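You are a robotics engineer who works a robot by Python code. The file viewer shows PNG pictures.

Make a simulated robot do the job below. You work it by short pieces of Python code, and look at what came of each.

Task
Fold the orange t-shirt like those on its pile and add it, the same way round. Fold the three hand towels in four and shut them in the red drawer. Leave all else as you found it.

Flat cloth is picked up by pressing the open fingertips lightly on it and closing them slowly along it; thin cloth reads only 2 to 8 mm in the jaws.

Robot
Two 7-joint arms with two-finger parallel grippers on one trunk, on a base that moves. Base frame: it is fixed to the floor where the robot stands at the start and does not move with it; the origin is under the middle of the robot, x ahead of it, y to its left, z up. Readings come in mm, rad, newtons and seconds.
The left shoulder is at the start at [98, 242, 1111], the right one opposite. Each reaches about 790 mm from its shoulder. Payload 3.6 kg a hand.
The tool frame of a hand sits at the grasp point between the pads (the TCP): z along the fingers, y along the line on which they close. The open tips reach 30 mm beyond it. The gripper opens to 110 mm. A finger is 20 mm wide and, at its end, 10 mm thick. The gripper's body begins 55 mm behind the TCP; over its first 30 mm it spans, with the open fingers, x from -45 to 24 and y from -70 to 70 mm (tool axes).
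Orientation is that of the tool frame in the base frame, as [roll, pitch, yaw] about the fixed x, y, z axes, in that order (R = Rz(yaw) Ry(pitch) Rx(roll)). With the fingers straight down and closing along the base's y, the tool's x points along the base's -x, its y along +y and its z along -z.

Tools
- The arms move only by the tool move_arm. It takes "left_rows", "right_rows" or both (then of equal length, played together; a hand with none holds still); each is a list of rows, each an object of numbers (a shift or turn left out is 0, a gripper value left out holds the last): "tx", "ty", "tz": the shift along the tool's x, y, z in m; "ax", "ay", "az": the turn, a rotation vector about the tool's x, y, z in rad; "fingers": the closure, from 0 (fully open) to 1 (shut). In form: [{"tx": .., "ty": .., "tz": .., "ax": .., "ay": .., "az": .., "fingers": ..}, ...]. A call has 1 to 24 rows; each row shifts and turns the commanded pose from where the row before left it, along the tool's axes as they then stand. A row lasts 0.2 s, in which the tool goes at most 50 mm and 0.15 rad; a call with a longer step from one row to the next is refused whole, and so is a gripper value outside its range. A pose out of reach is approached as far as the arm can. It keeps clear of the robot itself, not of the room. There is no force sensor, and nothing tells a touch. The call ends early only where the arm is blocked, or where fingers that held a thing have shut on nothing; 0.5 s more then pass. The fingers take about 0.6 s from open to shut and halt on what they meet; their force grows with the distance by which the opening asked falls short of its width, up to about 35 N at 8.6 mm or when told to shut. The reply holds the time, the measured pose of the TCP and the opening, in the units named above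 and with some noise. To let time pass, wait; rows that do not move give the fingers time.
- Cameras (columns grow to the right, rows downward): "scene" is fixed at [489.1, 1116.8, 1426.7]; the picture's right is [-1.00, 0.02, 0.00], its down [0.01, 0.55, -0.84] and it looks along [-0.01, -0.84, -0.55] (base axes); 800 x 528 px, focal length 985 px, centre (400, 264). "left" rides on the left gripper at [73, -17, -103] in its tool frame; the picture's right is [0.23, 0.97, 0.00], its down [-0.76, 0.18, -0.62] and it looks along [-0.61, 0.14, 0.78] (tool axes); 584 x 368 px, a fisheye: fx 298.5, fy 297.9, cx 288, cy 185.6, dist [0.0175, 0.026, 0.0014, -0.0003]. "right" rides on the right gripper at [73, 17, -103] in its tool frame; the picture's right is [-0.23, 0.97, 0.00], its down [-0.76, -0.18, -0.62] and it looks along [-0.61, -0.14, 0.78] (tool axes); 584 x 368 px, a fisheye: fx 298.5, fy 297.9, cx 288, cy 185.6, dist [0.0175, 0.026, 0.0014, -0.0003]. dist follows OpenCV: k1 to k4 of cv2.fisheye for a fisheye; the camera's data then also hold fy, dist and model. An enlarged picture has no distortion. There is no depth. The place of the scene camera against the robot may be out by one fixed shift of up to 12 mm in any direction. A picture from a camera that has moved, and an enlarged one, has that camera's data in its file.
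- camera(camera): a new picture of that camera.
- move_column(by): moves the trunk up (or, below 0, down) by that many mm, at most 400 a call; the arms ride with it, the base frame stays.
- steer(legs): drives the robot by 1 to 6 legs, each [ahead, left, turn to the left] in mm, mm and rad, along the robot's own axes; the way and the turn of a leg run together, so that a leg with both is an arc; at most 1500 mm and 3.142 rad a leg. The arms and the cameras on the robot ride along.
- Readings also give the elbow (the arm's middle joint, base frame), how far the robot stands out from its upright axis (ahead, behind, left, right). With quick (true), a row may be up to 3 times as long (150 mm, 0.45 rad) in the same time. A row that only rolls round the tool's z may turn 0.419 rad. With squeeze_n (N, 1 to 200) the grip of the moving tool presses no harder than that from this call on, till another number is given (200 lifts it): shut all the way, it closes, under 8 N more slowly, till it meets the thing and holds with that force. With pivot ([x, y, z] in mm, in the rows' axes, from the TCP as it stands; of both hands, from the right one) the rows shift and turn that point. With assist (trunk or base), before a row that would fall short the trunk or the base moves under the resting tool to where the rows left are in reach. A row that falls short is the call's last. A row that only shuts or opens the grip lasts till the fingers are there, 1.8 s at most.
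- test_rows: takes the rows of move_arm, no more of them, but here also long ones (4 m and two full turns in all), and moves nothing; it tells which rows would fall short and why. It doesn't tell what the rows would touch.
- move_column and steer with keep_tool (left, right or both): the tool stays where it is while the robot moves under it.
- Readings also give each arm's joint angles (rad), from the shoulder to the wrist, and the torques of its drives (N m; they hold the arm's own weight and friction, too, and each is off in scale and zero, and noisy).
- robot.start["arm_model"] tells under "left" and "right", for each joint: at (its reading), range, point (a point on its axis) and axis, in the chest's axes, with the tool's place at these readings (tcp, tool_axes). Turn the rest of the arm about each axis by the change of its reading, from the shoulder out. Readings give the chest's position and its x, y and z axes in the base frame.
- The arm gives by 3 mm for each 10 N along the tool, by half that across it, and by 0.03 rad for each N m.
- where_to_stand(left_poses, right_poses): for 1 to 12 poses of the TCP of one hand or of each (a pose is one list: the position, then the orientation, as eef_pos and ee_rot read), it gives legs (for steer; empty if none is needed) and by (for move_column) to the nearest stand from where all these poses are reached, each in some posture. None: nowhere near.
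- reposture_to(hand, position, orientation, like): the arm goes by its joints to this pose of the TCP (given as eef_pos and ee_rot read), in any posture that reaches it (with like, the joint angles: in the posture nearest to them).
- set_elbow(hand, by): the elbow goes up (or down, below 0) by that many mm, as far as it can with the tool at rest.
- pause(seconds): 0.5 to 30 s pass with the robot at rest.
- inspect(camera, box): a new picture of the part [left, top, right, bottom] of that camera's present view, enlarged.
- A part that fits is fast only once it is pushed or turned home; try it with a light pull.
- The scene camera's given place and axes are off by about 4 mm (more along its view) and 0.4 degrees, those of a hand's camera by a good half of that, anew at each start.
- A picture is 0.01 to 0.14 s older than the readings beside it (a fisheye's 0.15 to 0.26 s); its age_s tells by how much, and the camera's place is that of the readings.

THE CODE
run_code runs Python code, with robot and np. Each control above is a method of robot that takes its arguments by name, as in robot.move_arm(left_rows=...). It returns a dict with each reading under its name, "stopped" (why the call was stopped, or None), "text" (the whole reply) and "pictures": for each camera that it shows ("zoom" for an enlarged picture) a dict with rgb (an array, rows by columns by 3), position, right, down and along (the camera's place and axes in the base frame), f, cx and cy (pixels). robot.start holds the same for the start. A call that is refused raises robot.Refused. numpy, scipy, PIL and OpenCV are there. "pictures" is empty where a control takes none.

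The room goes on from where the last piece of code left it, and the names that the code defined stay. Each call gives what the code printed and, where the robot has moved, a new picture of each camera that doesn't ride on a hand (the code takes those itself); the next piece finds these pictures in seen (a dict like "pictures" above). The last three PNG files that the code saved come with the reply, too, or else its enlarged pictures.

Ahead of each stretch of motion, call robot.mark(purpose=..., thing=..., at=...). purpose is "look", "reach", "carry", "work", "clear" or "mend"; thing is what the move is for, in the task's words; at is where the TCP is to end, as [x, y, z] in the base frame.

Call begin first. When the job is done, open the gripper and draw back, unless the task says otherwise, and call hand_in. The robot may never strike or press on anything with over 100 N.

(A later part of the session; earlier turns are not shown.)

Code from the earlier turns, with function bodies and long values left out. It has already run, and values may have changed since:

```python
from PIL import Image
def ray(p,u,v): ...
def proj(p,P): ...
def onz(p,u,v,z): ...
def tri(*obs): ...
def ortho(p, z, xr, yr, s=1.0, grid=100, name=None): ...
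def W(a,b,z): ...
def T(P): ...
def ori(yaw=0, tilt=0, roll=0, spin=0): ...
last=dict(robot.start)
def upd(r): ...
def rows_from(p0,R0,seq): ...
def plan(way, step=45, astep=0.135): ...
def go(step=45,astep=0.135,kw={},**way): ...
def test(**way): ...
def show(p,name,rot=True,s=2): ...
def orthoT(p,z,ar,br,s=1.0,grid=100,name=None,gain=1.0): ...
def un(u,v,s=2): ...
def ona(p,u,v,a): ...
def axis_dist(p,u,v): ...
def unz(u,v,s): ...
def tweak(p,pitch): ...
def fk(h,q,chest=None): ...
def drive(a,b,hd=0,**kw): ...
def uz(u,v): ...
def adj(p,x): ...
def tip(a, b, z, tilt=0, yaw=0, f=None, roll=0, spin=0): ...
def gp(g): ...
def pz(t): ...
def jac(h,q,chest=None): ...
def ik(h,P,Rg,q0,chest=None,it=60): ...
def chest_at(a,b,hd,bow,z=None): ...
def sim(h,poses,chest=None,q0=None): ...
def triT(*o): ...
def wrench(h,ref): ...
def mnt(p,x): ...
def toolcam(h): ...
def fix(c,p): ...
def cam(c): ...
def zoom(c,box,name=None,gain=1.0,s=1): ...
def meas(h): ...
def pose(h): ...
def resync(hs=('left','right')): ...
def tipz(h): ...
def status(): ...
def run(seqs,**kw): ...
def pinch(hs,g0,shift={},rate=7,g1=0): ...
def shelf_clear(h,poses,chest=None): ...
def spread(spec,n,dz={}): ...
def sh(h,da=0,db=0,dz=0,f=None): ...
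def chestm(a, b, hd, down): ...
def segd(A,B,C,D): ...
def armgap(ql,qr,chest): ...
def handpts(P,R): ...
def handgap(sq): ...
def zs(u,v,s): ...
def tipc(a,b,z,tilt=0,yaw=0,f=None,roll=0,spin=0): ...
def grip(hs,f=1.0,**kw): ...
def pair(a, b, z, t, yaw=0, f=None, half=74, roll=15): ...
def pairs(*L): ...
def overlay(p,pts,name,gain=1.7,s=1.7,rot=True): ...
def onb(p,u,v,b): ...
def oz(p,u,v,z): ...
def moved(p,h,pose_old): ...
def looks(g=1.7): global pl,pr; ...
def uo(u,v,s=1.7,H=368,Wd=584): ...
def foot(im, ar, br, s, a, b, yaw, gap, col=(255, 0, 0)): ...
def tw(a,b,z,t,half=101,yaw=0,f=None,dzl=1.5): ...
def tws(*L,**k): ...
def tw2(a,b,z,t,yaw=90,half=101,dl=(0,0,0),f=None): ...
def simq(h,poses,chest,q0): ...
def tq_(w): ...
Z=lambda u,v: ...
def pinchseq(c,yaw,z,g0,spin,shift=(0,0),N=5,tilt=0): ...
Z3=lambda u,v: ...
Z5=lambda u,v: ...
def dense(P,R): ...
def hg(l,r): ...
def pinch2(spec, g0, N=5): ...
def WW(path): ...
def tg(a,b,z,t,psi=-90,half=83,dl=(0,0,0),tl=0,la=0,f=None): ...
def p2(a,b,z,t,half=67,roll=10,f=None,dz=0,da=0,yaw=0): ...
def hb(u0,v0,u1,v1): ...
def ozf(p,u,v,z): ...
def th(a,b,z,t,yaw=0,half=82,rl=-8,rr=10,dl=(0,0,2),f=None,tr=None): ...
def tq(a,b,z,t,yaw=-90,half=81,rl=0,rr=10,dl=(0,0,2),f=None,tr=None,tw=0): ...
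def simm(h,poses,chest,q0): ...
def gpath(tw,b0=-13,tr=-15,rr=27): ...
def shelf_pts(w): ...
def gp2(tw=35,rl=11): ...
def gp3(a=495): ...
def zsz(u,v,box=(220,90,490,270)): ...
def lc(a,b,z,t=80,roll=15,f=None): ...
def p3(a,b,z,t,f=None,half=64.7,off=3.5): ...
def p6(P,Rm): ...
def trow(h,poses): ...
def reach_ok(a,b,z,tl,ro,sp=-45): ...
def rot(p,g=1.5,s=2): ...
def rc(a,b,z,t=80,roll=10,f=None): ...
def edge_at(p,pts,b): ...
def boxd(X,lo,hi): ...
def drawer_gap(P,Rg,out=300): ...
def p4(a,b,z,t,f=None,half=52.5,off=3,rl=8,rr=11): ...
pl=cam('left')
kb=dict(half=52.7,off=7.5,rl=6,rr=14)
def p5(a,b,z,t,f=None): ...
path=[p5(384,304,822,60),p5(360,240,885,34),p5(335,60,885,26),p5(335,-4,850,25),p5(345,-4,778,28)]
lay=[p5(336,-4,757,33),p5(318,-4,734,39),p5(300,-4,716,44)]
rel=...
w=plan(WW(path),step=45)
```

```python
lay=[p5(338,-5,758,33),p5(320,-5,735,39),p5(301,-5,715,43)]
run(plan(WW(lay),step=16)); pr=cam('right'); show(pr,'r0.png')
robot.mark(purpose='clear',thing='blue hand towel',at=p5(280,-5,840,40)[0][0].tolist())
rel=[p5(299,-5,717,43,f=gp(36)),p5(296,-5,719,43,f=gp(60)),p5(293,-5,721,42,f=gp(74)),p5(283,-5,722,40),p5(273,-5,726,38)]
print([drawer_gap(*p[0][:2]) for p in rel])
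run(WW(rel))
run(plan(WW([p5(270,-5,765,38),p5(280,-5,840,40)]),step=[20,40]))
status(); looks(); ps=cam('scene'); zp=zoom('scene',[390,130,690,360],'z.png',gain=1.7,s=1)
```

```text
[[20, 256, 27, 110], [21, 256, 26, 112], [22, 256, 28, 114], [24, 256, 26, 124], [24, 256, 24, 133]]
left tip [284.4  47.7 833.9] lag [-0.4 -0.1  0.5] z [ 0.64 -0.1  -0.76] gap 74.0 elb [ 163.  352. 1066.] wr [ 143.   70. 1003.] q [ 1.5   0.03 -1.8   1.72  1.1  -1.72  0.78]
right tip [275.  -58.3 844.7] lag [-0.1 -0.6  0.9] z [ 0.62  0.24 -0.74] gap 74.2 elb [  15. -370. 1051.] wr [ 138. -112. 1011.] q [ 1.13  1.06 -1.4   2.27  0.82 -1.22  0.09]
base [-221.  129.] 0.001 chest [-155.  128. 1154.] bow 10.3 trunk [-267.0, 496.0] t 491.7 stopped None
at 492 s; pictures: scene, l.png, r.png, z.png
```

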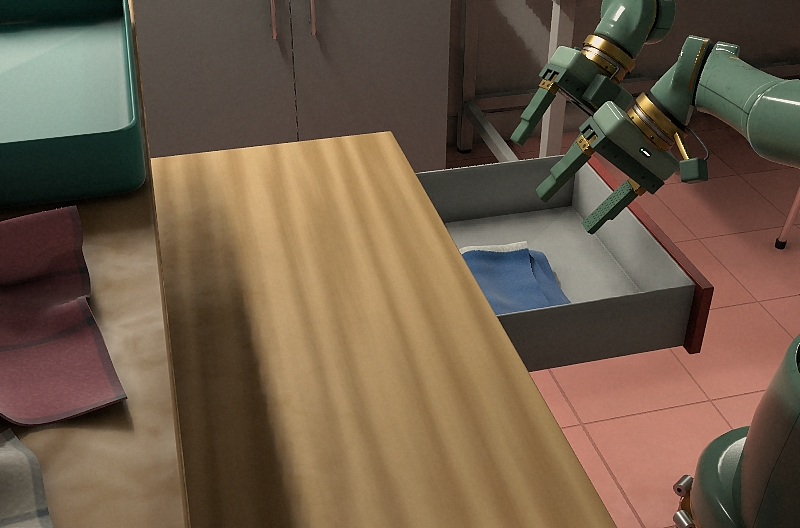

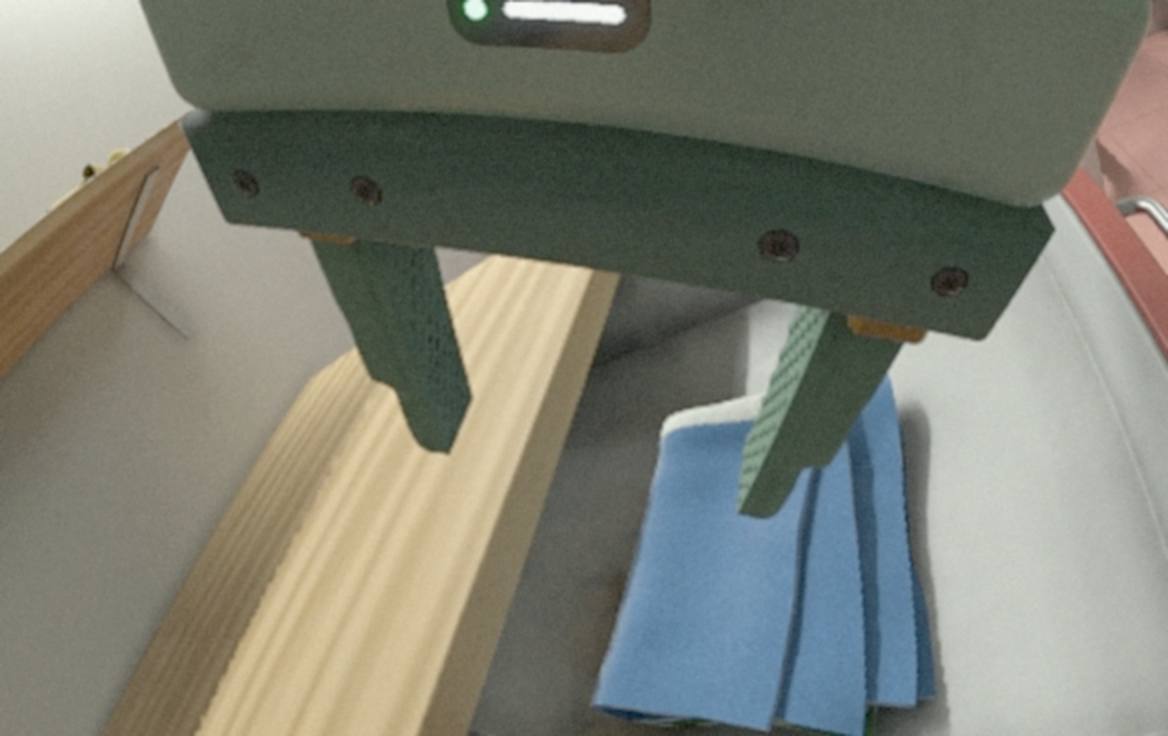

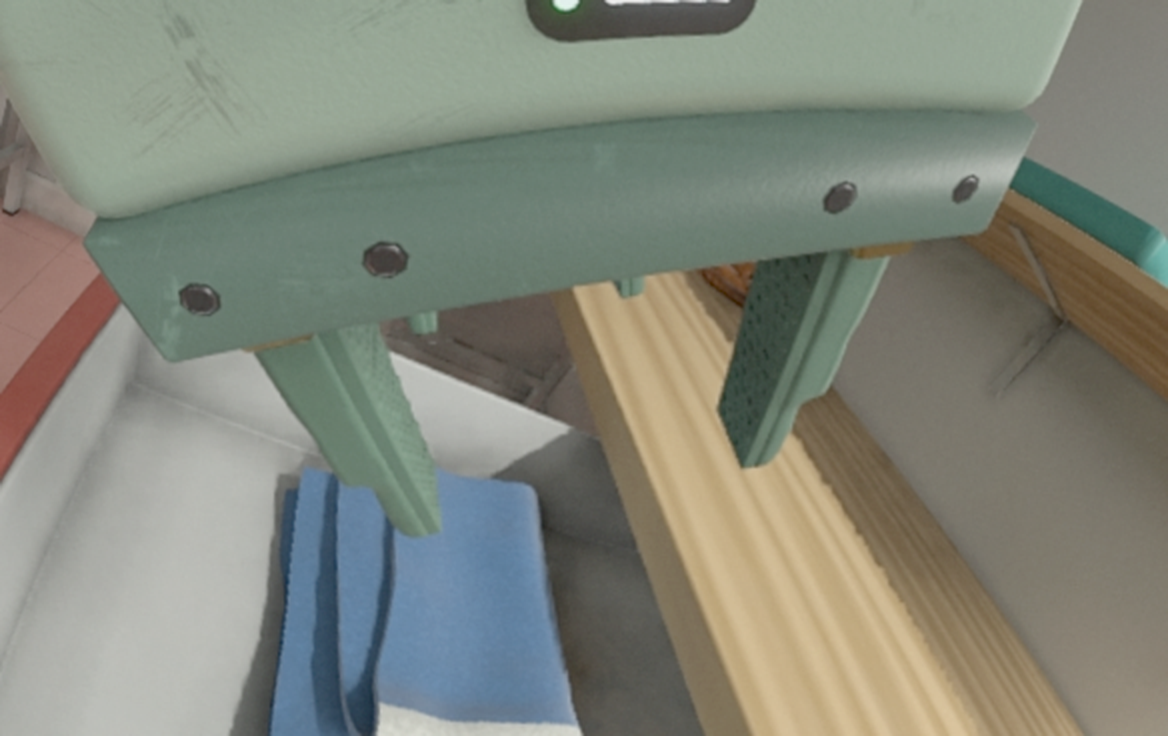

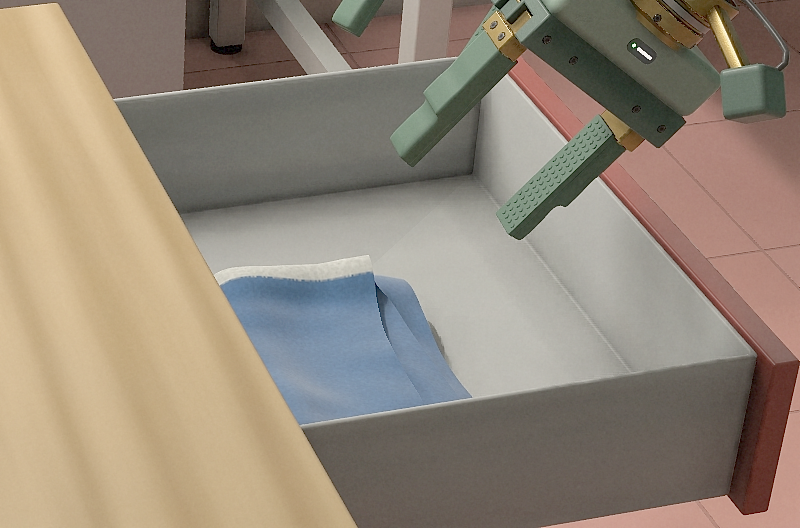

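```python
import inspect as _insp
print(status())
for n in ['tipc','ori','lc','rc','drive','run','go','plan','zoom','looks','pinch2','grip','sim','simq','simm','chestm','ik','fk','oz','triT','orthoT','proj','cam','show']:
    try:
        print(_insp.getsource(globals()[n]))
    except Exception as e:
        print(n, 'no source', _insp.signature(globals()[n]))
```

```text
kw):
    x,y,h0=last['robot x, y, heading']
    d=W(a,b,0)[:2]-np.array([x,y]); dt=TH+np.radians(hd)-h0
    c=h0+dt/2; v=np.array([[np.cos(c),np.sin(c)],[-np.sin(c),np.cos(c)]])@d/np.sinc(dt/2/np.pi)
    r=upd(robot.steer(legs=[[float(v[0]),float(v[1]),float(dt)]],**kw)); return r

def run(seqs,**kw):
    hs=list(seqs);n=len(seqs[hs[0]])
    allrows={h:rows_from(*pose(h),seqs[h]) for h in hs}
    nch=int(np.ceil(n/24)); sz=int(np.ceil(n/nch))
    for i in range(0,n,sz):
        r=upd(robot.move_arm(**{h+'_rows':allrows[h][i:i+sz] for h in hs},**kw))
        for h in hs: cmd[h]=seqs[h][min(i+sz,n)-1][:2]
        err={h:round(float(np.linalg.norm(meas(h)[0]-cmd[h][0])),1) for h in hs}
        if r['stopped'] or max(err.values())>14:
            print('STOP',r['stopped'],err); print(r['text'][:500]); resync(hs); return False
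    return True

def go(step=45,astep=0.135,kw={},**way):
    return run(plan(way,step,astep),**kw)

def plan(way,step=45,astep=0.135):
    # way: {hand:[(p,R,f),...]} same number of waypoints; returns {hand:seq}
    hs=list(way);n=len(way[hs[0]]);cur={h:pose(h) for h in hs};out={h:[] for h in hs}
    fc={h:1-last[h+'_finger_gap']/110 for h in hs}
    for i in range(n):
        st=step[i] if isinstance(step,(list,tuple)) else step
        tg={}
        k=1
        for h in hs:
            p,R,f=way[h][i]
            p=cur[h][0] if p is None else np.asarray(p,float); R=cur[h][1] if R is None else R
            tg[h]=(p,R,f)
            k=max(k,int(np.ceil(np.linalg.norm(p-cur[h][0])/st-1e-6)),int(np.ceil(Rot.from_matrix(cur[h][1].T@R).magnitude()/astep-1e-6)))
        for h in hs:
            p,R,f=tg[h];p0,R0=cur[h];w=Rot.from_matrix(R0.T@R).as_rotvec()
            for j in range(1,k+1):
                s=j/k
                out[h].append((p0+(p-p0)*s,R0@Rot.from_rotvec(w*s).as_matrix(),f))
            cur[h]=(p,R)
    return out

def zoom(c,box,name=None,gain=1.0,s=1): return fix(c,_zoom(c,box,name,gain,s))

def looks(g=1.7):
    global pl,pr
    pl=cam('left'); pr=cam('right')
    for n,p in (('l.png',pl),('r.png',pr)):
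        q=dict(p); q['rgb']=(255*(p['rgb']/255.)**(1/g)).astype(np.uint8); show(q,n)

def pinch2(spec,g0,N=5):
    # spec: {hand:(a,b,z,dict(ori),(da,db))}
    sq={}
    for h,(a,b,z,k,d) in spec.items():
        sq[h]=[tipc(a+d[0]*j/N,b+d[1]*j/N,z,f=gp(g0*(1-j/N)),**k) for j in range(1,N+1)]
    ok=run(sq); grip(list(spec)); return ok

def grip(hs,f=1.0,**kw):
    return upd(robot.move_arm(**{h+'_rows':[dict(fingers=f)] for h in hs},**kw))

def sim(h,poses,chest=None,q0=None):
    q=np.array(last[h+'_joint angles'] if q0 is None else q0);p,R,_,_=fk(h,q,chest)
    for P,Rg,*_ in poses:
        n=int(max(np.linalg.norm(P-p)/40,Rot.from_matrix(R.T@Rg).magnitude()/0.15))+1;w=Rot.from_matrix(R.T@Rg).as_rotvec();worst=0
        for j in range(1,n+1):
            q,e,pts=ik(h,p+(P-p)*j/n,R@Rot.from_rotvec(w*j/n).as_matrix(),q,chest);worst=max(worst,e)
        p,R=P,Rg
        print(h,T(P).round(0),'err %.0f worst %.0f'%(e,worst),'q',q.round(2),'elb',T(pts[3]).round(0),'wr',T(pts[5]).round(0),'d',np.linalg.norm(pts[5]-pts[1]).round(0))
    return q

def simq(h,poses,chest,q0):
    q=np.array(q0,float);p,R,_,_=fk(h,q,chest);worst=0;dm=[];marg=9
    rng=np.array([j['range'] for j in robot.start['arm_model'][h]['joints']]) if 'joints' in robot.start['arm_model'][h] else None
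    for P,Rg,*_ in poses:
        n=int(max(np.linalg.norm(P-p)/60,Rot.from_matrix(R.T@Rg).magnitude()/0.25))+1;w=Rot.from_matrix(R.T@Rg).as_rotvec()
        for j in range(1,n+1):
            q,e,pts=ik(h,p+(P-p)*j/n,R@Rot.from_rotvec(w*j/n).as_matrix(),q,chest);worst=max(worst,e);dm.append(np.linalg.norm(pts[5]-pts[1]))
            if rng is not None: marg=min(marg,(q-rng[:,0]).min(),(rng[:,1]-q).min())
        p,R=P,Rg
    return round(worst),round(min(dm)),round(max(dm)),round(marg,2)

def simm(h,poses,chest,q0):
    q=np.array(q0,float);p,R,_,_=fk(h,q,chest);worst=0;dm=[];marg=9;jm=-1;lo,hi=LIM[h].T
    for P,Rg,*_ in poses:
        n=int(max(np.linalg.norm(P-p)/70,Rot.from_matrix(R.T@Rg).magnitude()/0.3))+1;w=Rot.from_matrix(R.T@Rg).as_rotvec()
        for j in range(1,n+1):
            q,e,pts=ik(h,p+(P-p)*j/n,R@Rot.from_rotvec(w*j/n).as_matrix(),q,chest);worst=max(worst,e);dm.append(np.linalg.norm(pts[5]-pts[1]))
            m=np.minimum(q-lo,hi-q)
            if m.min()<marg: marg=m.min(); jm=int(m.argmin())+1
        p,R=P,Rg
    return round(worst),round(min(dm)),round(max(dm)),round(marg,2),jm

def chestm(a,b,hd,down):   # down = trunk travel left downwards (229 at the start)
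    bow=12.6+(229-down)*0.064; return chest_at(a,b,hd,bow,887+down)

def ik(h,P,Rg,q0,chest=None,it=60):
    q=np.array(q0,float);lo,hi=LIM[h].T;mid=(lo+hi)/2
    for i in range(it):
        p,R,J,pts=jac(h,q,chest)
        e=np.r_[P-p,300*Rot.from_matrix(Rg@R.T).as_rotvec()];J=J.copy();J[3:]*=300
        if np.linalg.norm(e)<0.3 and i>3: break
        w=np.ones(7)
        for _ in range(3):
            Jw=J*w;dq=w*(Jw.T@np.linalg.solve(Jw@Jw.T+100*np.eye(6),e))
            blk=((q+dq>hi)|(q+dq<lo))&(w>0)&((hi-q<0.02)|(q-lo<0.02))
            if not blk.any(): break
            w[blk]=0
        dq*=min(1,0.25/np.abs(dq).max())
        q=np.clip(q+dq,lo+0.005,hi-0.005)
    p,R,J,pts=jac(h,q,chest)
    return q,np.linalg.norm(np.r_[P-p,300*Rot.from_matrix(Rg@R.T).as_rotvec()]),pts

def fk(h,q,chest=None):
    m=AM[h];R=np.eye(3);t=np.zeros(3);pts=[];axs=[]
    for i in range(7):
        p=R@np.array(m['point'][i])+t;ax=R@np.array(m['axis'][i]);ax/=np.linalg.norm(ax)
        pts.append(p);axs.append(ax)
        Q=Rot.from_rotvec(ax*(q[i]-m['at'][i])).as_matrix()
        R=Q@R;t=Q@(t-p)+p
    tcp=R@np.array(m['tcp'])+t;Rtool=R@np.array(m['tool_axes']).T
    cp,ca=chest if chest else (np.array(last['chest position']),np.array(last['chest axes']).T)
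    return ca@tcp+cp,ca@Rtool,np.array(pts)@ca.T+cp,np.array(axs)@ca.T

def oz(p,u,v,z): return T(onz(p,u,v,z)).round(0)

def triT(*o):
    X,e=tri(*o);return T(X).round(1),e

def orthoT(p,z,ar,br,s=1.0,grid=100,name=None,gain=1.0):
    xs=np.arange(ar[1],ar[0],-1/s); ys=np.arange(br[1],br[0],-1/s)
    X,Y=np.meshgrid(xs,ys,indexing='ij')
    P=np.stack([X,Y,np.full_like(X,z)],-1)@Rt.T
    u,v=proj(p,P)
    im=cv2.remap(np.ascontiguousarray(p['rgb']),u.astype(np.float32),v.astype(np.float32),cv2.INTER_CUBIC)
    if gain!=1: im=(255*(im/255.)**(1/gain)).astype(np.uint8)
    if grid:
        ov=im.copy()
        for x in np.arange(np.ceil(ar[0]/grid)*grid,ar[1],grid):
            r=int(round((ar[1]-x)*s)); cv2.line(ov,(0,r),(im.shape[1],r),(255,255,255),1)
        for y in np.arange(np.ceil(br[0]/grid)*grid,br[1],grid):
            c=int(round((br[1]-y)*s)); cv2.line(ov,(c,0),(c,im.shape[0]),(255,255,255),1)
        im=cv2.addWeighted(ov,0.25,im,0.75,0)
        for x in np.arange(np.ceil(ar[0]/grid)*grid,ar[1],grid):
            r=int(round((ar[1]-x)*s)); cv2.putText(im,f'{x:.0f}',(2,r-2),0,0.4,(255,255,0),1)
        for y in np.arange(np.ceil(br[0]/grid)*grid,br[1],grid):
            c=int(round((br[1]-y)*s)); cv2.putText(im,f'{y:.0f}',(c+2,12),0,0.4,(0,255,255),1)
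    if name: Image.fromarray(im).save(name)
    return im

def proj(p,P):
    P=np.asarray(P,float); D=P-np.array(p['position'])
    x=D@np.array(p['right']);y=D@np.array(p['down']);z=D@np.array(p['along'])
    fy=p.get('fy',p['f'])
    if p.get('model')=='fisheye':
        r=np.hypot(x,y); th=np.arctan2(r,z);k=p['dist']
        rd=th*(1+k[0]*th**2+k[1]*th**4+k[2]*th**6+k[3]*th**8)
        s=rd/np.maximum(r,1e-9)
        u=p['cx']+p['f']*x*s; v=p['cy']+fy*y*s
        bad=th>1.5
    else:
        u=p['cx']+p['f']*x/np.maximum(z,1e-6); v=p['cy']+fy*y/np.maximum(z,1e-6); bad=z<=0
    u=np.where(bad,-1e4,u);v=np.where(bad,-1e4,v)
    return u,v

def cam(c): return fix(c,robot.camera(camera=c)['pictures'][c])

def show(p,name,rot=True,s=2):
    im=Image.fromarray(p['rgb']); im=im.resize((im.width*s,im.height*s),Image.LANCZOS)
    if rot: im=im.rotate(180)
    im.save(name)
at 492 s; pictures: none, as the robot has not moved
```

```python
print(status())
print(last['text'][:2500])
ps=cam('scene'); show(ps,'s.png',rot=False)
looks()
```

```text
left tip [284.4  47.7 833.9] lag [-0.4 -0.1  0.5] z [ 0.64 -0.1  -0.76] gap 74.0 elb [ 163.  352. 1066.] wr [ 143.   70. 1003.] q [ 1.5   0.03 -1.8   1.72  1.1  -1.72  0.78]
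right tip [275.  -58.3 844.7] lag [-0.1 -0.6  0.9] z [ 0.62  0.24 -0.74] gap 74.2 elb [  15. -370. 1051.] wr [ 138. -112. 1011.] q [ 1.13  1.06 -1.4   2.27  0.82 -1.22  0.09]
base [-221.  129.] 0.001 chest [-155.  128. 1154.] bow 10.3 trunk [-267.0, 496.0] t 491.7 stopped None
None
time_s: 491.7
left_eef_pos: [246.3, 110.8, 857.6]
left_ee_rot: [2.442, 0.08, 1.742]
left_finger_gap: 74.0
left_joint angles: [1.497, 0.026, -1.803, 1.716, 1.096, -1.723, 0.784]
left_joint torques: [13.44, -2.71, 7.31, 0.93, -0.69, -0.29, 0.03]
left_elbow: [77.1, 380.2, 1065.9]
right_eef_pos: [264.6, -4.4, 868.9]
right_ee_rot: [-2.431, 0.188, -1.178]
right_finger_gap: 74.2
right_joint angles: [1.131, 1.059, -1.403, 2.272, 0.815, -1.215, 0.094]
right_joint torques: [9.52, 4.75, 4.95, 5.13, -0.3, 0.27, 0.04]
right_elbow: [100.1, -357.0, 1051.0]
left joints allow a turn about the tool's z of: [4.189, -3.142]
right joints allow a turn about the tool's z of: [4.014, -3.665]
trunk travel left (down, up): [-267.0, 496.0]
robot x, y, heading: [-244.4, 74.2, 0.235]
stands out: [550.0, 310.0, 300.0, 560.0]
chest position: [-180.8, 88.9, 1153.9]
chest axes: [[0.9555, 0.2342, -0.1792], [-0.2381, 0.9712, 0.0001], [0.1741, 0.0425, 0.9838]]
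at 492 s; pictures: s.png, l.png, r.png
```

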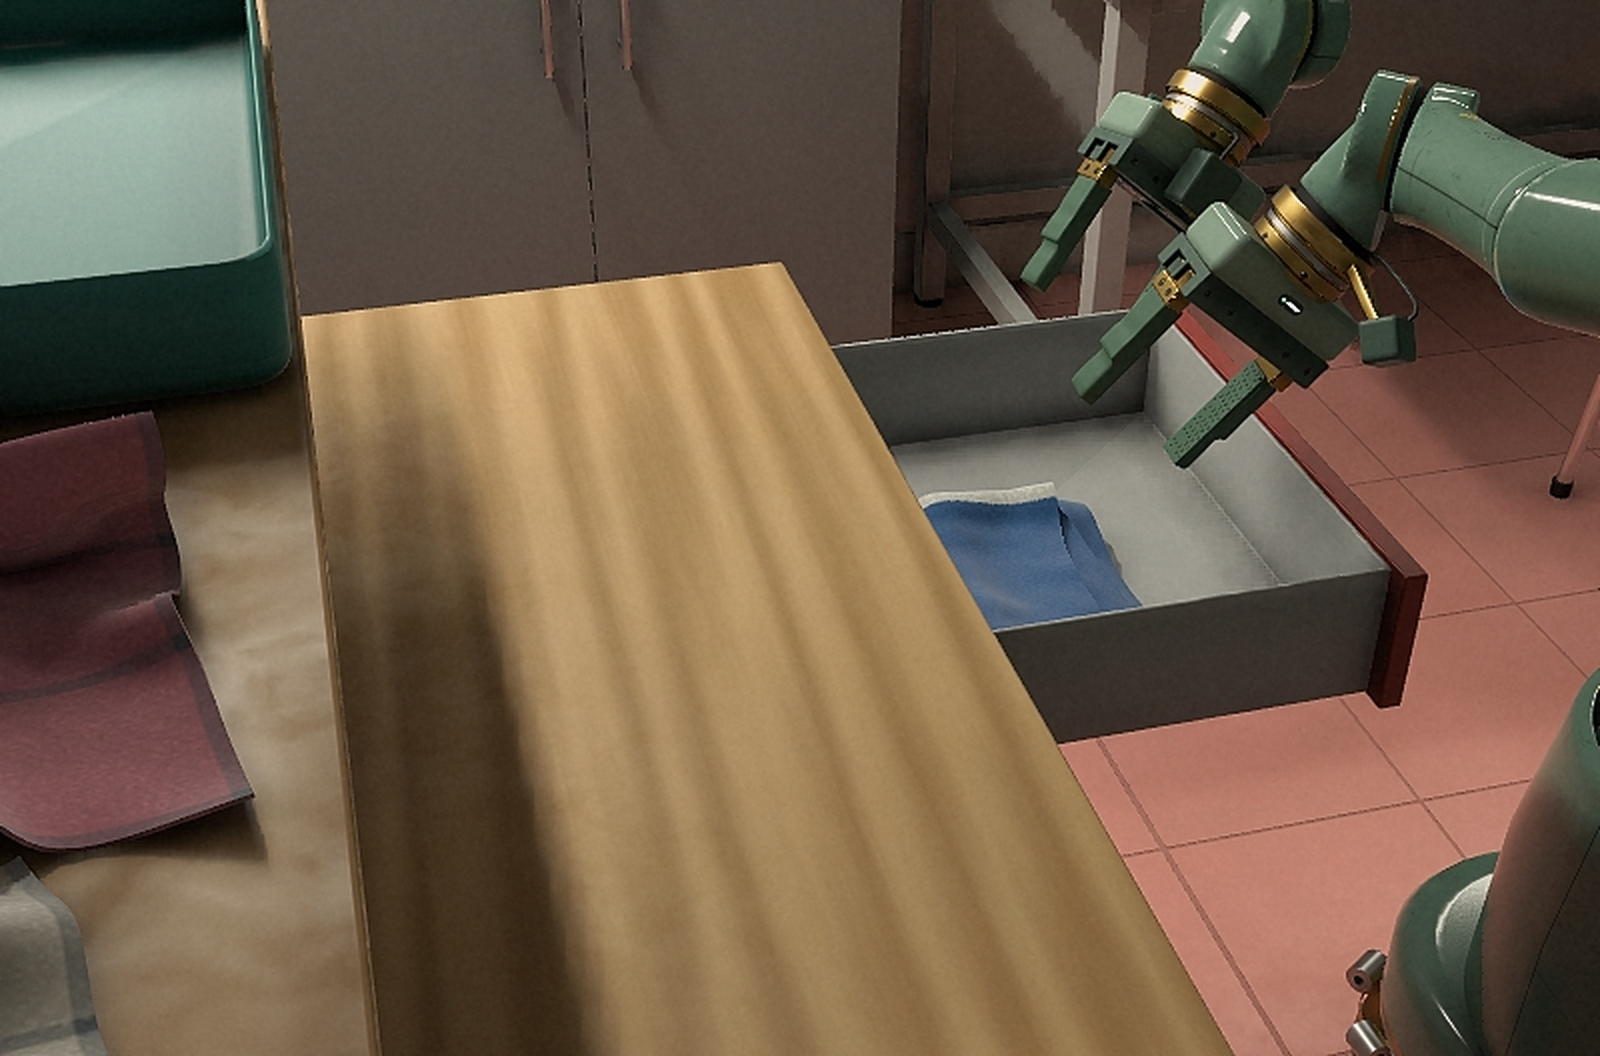

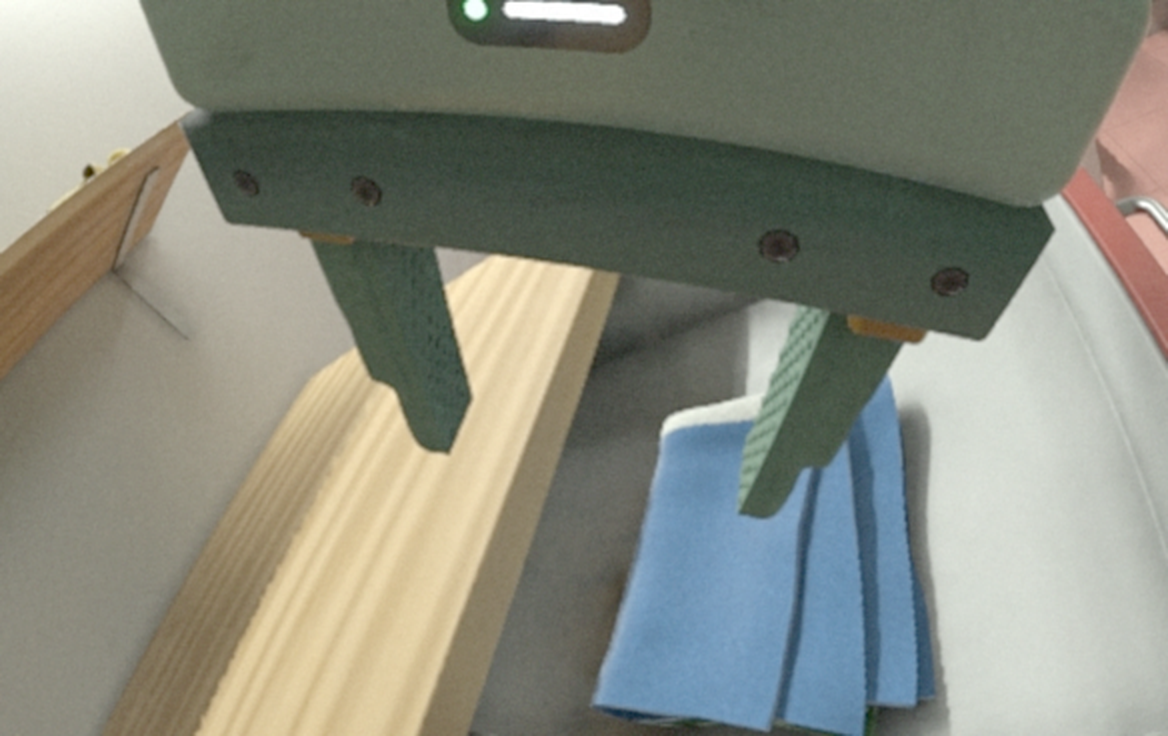

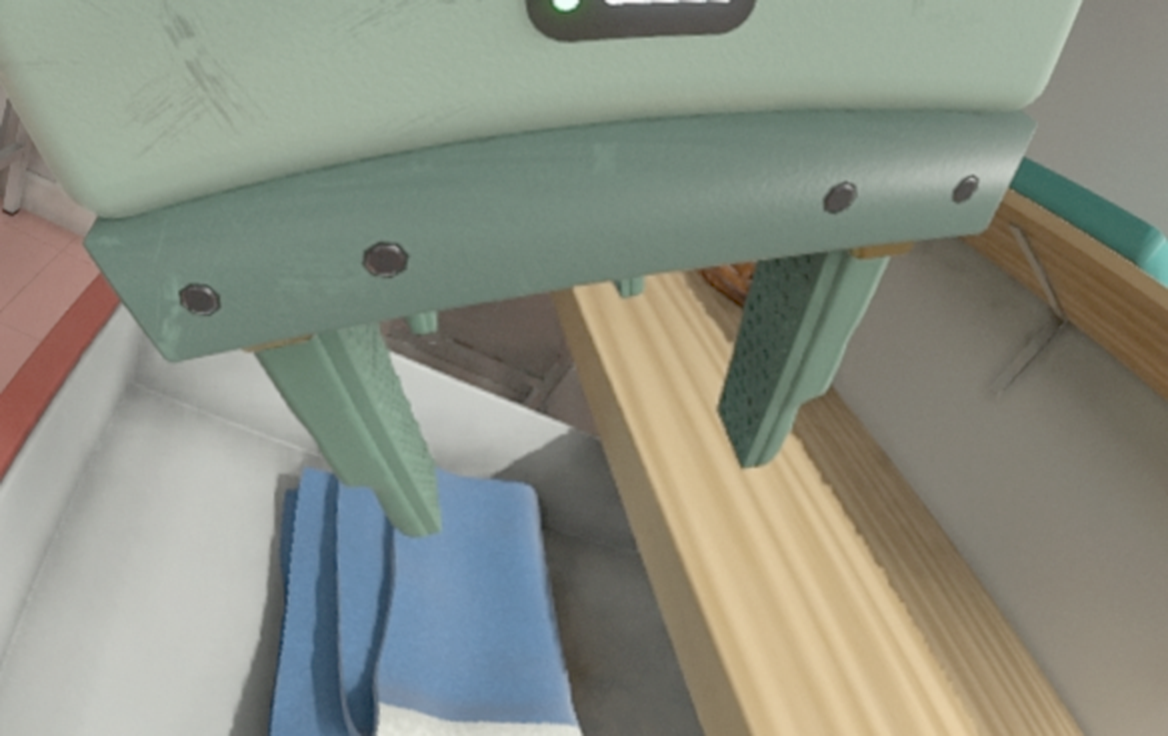

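```python
im1=orthoT(pl,705,(180,460),(-160,160),s=2.5,grid=50,gain=1.5)
im2=orthoT(pr,705,(180,460),(-160,160),s=2.5,grid=50,gain=1.5)
Image.fromarray(np.hstack([im1,im2])).save('o.png')
for (u,v) in [(598,706),(772,728),(864,734),(916,706),(932,697),(665,428)]:
    print('l',(u,v),[oz(pl,*un(u,v),z) for z in (690,705,720)])
for (u,v) in [(535,487),(395,478),(337,476),(303,470),(287,492),(380,704),(578,725)]:
    print('r',(u,v),[oz(pr,*un(u,v),z) for z in (690,705,720)])
```

```text
l (598, 706) [array([394.,  74., 690.]), array([381.,  78., 705.]), array([368.,  82., 720.])]
l (772, 728) [array([300.,  83., 690.]), array([293.,  87., 705.]), array([286.,  90., 720.])]
l (864, 734) [array([262.,  87., 690.]), array([257.,  90., 705.]), array([253.,  94., 720.])]
l (916, 706) [array([242.,  78., 690.]), array([239.,  82., 705.]), array([235.,  86., 720.])]
l (932, 697) [array([236.,  75., 690.]), array([233.,  79., 705.]), array([230.,  83., 720.])]
l (665, 428) [array([ 389., -107.,  690.]), array([376., -91., 705.]), array([364., -75., 720.])]
r (535, 487) [array([391., 111., 690.]), array([378.,  94., 705.]), array([365.,  77., 720.])]
r (395, 478) [array([289.,  80., 690.]), array([283.,  64., 705.]), array([277.,  49., 720.])]
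r (337, 476) [array([255.,  67., 690.]), array([251.,  52., 705.]), array([247.,  38., 720.])]
r (303, 470) [array([236.,  63., 690.]), array([234.,  49., 705.]), array([231.,  34., 720.])]
r (287, 492) [array([230.,  45., 690.]), array([228.,  32., 705.]), array([225.,  19., 720.])]
r (380, 704) [array([281., -56., 690.]), array([276., -62., 705.]), array([270., -69., 720.])]
r (578, 725) [array([384., -57., 690.]), array([371., -64., 705.]), array([359., -70., 720.])]
at 492 s; pictures: o.png
```

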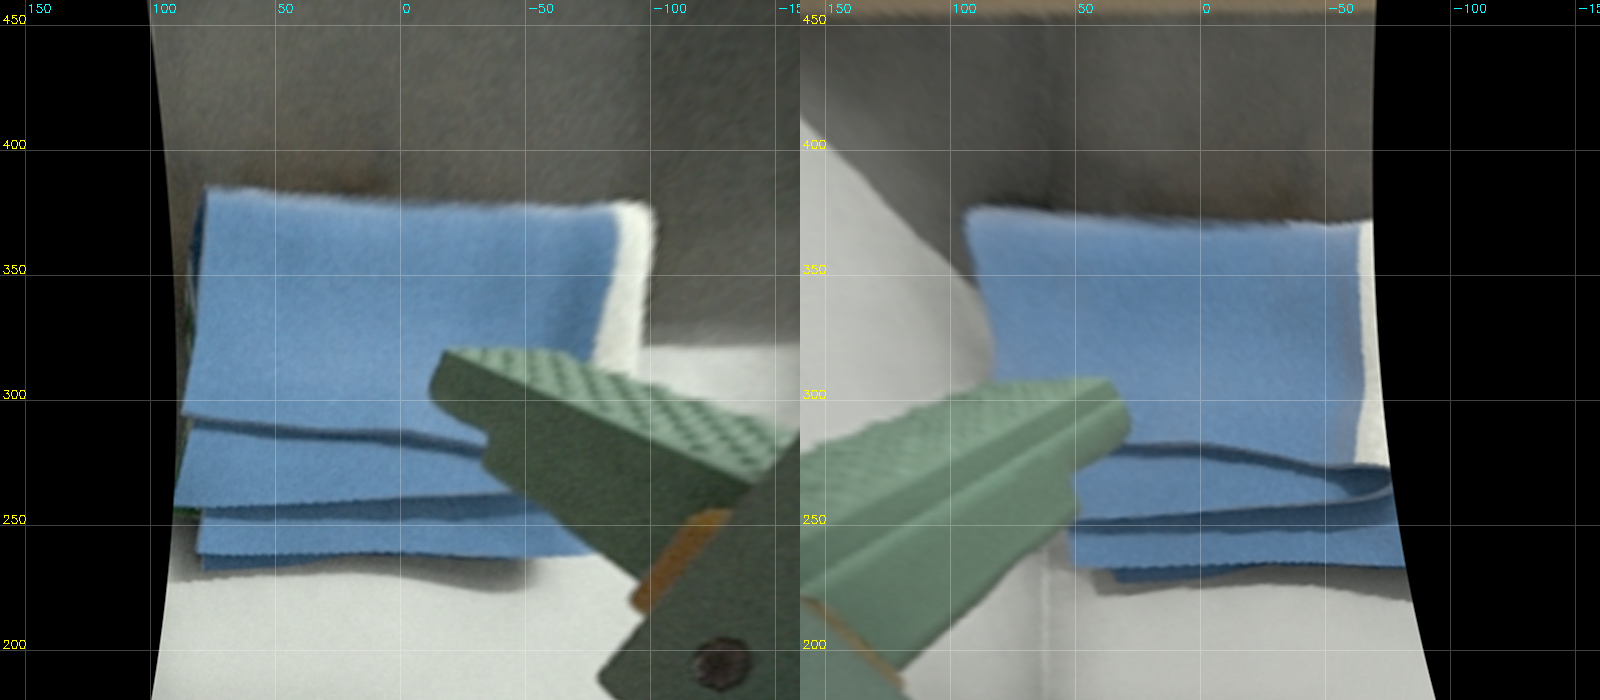

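```python
zl=zoom('left',hb(560,360,1000,736),'zl.png',1.6,2)
zr=zoom('right',hb(240,430,640,736),'zr.png',1.6,2)
zs=zoom('scene',[440,225,600,330],'zs.png',1.6,2)
print(zl['rgb'].shape,zr['rgb'].shape,zs['rgb'].shape)
```

```text
(584, 584, 3) (584, 584, 3) (528, 800, 3)
at 492 s; pictures: zl.png, zr.png, zs.png
```

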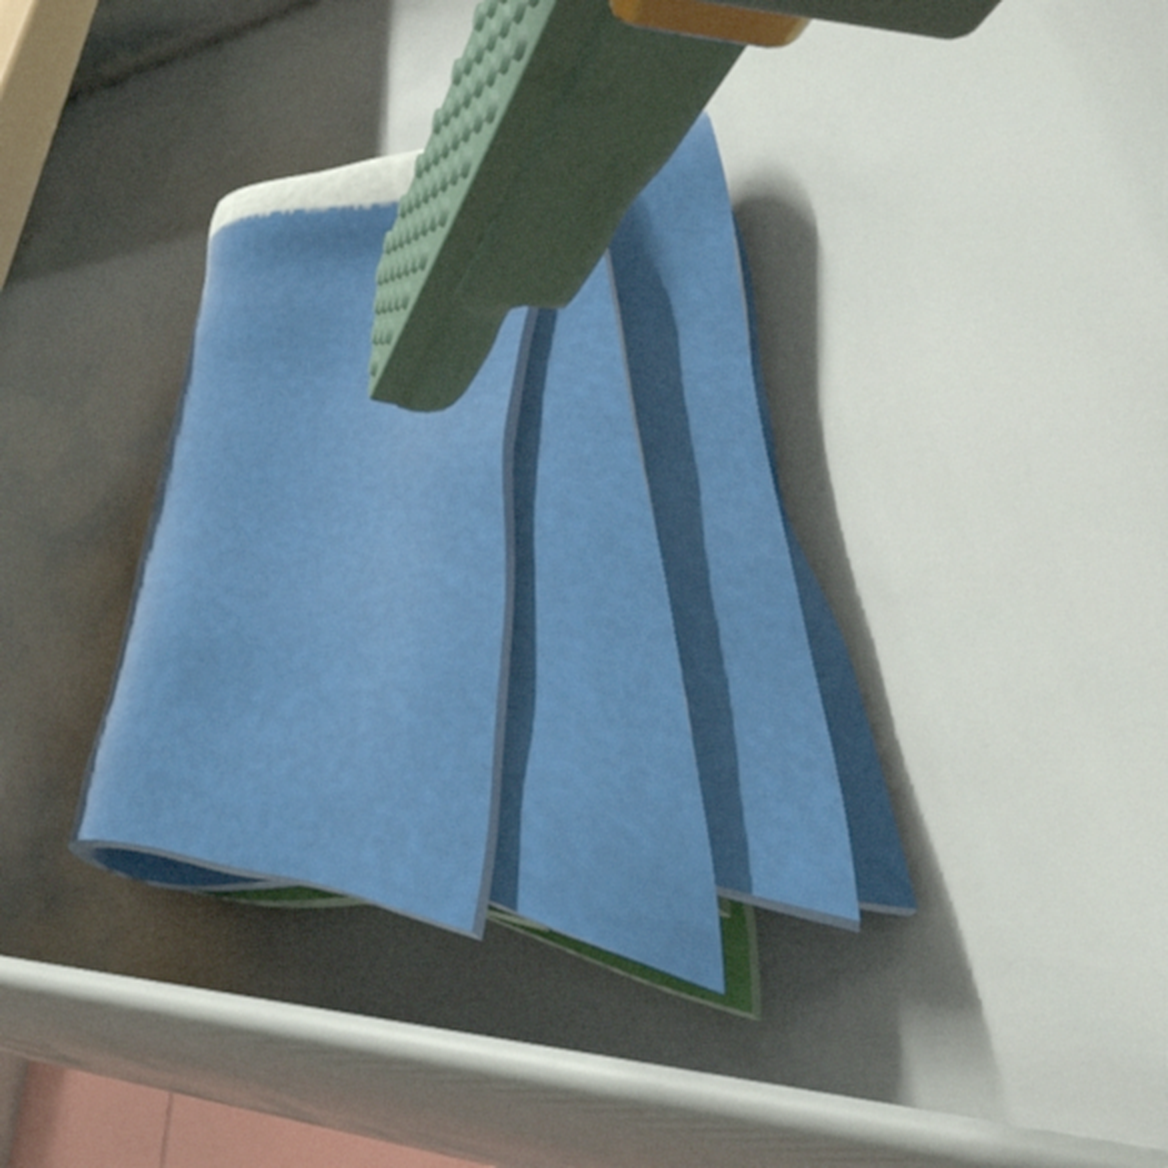

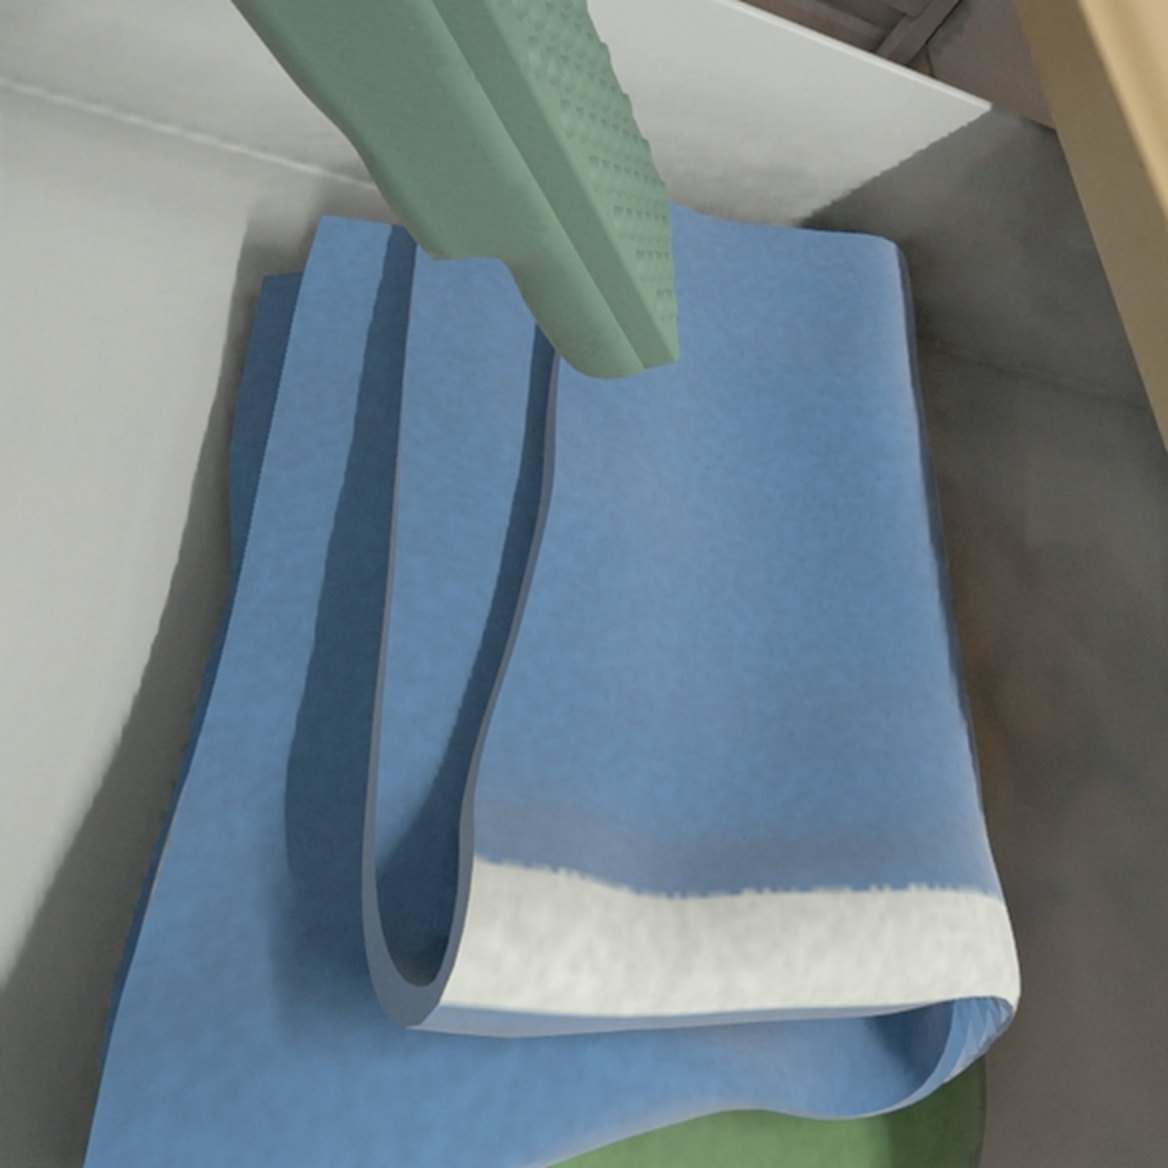

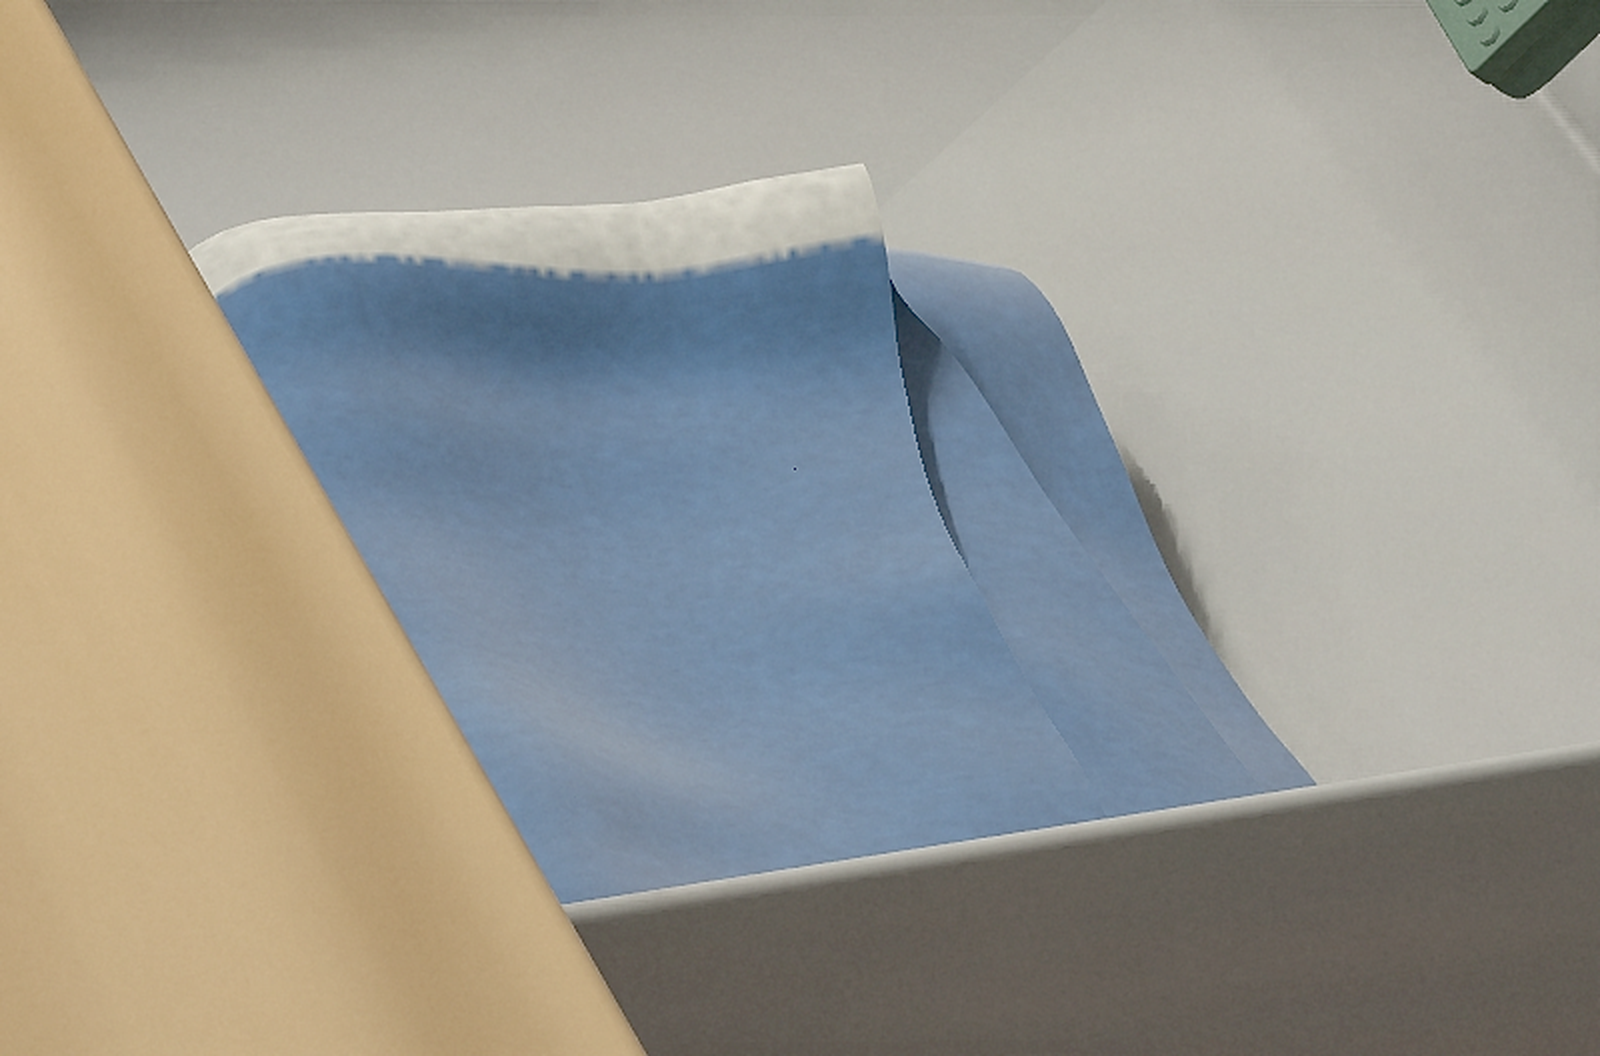

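```python
def zp(u,v): return ((1168-1-u+0.5)/2-0.5,(1168-1-v+0.5)/2-0.5)
def sp(u,v): return ((u+0.5)/2-0.5,(v+0.5)/2-0.5)
print('U corner',triT((zs,*sp(865,167)),(zr,*zp(425,1012))))
print('white edge',triT((zs,*sp(883,237)),(zr,*zp(474,858))))
print('third corner',triT((zl,*zp(858,920)),(zr,*zp(322,216))))
print('lowest corner',triT((zl,*zp(914,910)),(zr,*zp(263,276))))
print('fold corner',triT((zl,*zp(84,838)),(zr,*zp(888,238))))
print('white fold',triT((zl,*zp(212,236)),(zr,*zp(1000,905)),(zs,*sp(218,296))))
def curve_tri(pa,ptsa,pb,ptsb):
    # for each point in a find best match along polyline in b
    B=np.array(ptsb,float); t=np.linspace(0,len(B)-1,200); Bi=np.c_[np.interp(t,np.arange(len(B)),B[:,0]),np.interp(t,np.arange(len(B)),B[:,1])]
    for q in ptsa:
        r=[triT((pa,*q),(pb,*x)) for x in Bi]; i=int(np.argmin([sum(e) for _,e in r])); print('  ',r[i],i)
print('top edge (scene-right)')
curve_tri(zs,[sp(890,290),sp(905,400),sp(935,500),sp(968,570),sp(1030,690)],zr,[zp(*x) for x in [(474,858),(474,790),(495,700),(525,610),(545,530),(555,450),(558,355),(565,200)]])
print('top edge (scene-left)')
curve_tri(zs,[sp(968,570),sp(1030,690),sp(1080,770)],zl,[zp(*x) for x in [(535,200),(525,310),(505,440),(506,560),(503,660),(494,780),(475,928)]])
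print('2nd edge (scene-right)')
curve_tri(zs,[sp(940,342),sp(1000,425),sp(1080,548),sp(1170,670)],zr,[zp(*x) for x in [(378,950),(372,860),(380,720),(392,560),(402,420),(416,240)]])
for z in (680,690,700): print(z,'top-left',oz(zl,*zp(477,930),z),'2nd-left',oz(zl,*zp(722,990),z))
```

```text
U corner (array([272.4, -83.2, 709.1]), [3.9, 3.9])
white edge (array([276.8, -65. , 709.8]), [3.9, 3.9])
third corner (array([241.2,  74.5, 681.4]), [3.4, 3.4])
lowest corner (array([236. ,  68.5, 666. ]), [3.7, 3.7])
fold corner (array([364.6,  81.2, 719.4]), [3.7, 3.7])
white fold (array([368.6, -71.4, 713.3]), [3.8, 5.5, 4.0])
top edge (scene-right)
   (array([277.8, -61.9, 703.8]), [2.6, 2.6]) 0
   (array([280. , -55. , 691.6]), [0.0, 0.0]) 1
   (array([281.6, -38.6, 686.3]), [0.0, 0.0]) 37
   (array([284.7, -18.9, 688.6]), [0.0, 0.0]) 75
   (array([288.5,  12.1, 691.1]), [0.0, 0.0]) 130
top edge (scene-left)
   (array([291. ,  -5.1, 699. ]), [0.1, 0.1]) 67
   (array([292.2,  20.5, 697.5]), [0.1, 0.1]) 100
   (array([293. ,  39.4, 698.1]), [0.0, 0.0]) 131
2nd edge (scene-right)
   (array([268.8, -67.8, 690.6]), [1.1, 1.1]) 0
   (array([266.4, -53.6, 686.1]), [0.0, 0.0]) 40
   (array([265.1, -27.3, 683.2]), [0.0, 0.0]) 86
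   (array([263.4,   0.2, 681.7]), [0.1, 0.1]) 123
680 top-left [307.  80. 680.] 2nd-left [266.  85. 680.]
690 top-left [302.  83. 690.] 2nd-left [263.  87. 690.]
700 top-left [298.  85. 700.] 2nd-left [260.  89. 700.]
at 492 s; pictures: none, as the robot has not moved
```

```python
def two(h,b,near,far,roll,dz=0):
    near=np.array(near,float);far=np.array(far,float);d=far-near;c=(near+far)/2
    t=np.degrees(np.arctan2(d[1],d[0]));g=np.linalg.norm(d)
    return (lc if h=='left' else rc)(c[0],b,c[1]+dz,t,roll,gp(g))
L0=two('left',42,(247,669),(319,695),6); R0=two('right',-44,(243,667),(313,688),12)
L1=two('left',42,(247,669),(279,690),6); R1=two('right',-44,(243,667),(280,687),12)
way={'left':[two('left',42,(247,669),(319,695),6,40),L0],'right':[two('right',-44,(243,667),(313,688),12,40),R0]}
resync()
sq=plan(way,[45,20])
sim('left',way['left']+[L1]); sim('right',way['right']+[R1])
print(hg(L0,R0),hg(L1,R1))
t=tq_(sq); print(t[:400])
```

```text
left [273.  45. 750.] err 0 worst 0 q [ 1.34 -0.04 -1.79  1.3   1.24 -1.35  0.36] elb [ 145.  332. 1020.] wr [209.  65. 928.] d 513.0
left [273.  45. 710.] err 0 worst 0 q [ 1.26 -0.07 -1.83  1.18  1.16 -1.25  0.3 ] elb [ 132.  321. 1000.] wr [209.  65. 888.] d 531.0
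left [247.  45. 704.] err 0 worst 0 q [ 1.22 -0.06 -1.94  1.35  0.83 -1.37  0.65] elb [125. 326. 986.] wr [143.  65. 862.] d 505.0
right [270. -50. 746.] err 0 worst 0 q [ 1.14  0.8  -1.52  1.8   1.19 -1.15 -0.15] elb [  62. -317. 1015.] wr [216. -90. 924.] d 418.0
right [270. -50. 706.] err 0 worst 0 q [ 1.07  0.76 -1.53  1.69  1.12 -1.05 -0.2 ] elb [  59. -305.  996.] wr [216. -90. 884.] d 441.0
right [248. -50. 703.] err 0 worst 0 q [ 0.93  0.82 -1.5   1.84  0.68 -1.01  0.02] elb [  28. -321.  981.] wr [159. -90. 866.] d 409.0
24 24
every row is in reach
at 492 s; pictures: scene
```

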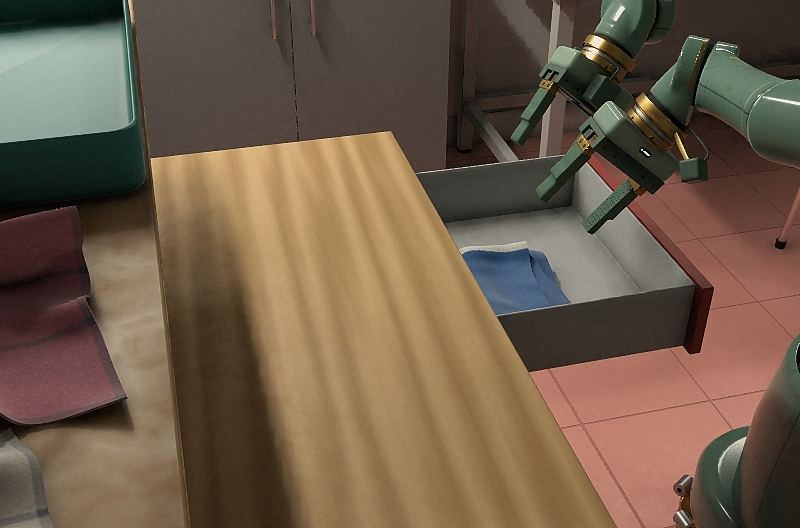

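```python
print([drawer_gap(x[0],x[1],out=300) for x in (L0,L1,R0,R1)])
robot.mark(purpose='work',thing='blue hand towel',at=[float(x) for x in L0[0]])
ok=run(sq); status()
zl=zoom('left',hb(300,250,1000,736),'zl.png',1.6,2)
zr=zoom('right',hb(200,250,900,736),'zr.png',1.6,2)
zs=zoom('scene',[440,200,620,330],'zs.png',1.6,2)
```

```text
[[29, 250, 46, 87], [23, 250, 4, 131], [122, 91, 46, 85], [122, 88, 7, 122]]
left tip [282.8  41.7 680.9] lag [-0.3 -0.3 -0.2] z [ 0.34 -0.11 -0.93] gap 77.0 elb [132. 321. 999.] wr [208.  65. 888.] q [ 1.26 -0.07 -1.82  1.18  1.16 -1.25  0.29]
right tip [278.3 -44.1 676.2] lag [0.3 0.  0.7] z [ 0.28  0.2  -0.94] gap 73.1 elb [  60. -305.  997.] wr [216. -89. 885.] q [ 1.08  0.76 -1.53  1.7   1.12 -1.06 -0.2 ]
base [-221.  129.] 0.001 chest [-155.  129. 1154.] bow 10.3 trunk [-267.0, 496.0] t 493.8 stopped None
at 494 s; pictures: scene, zl.png, zr.png, zs.png
```

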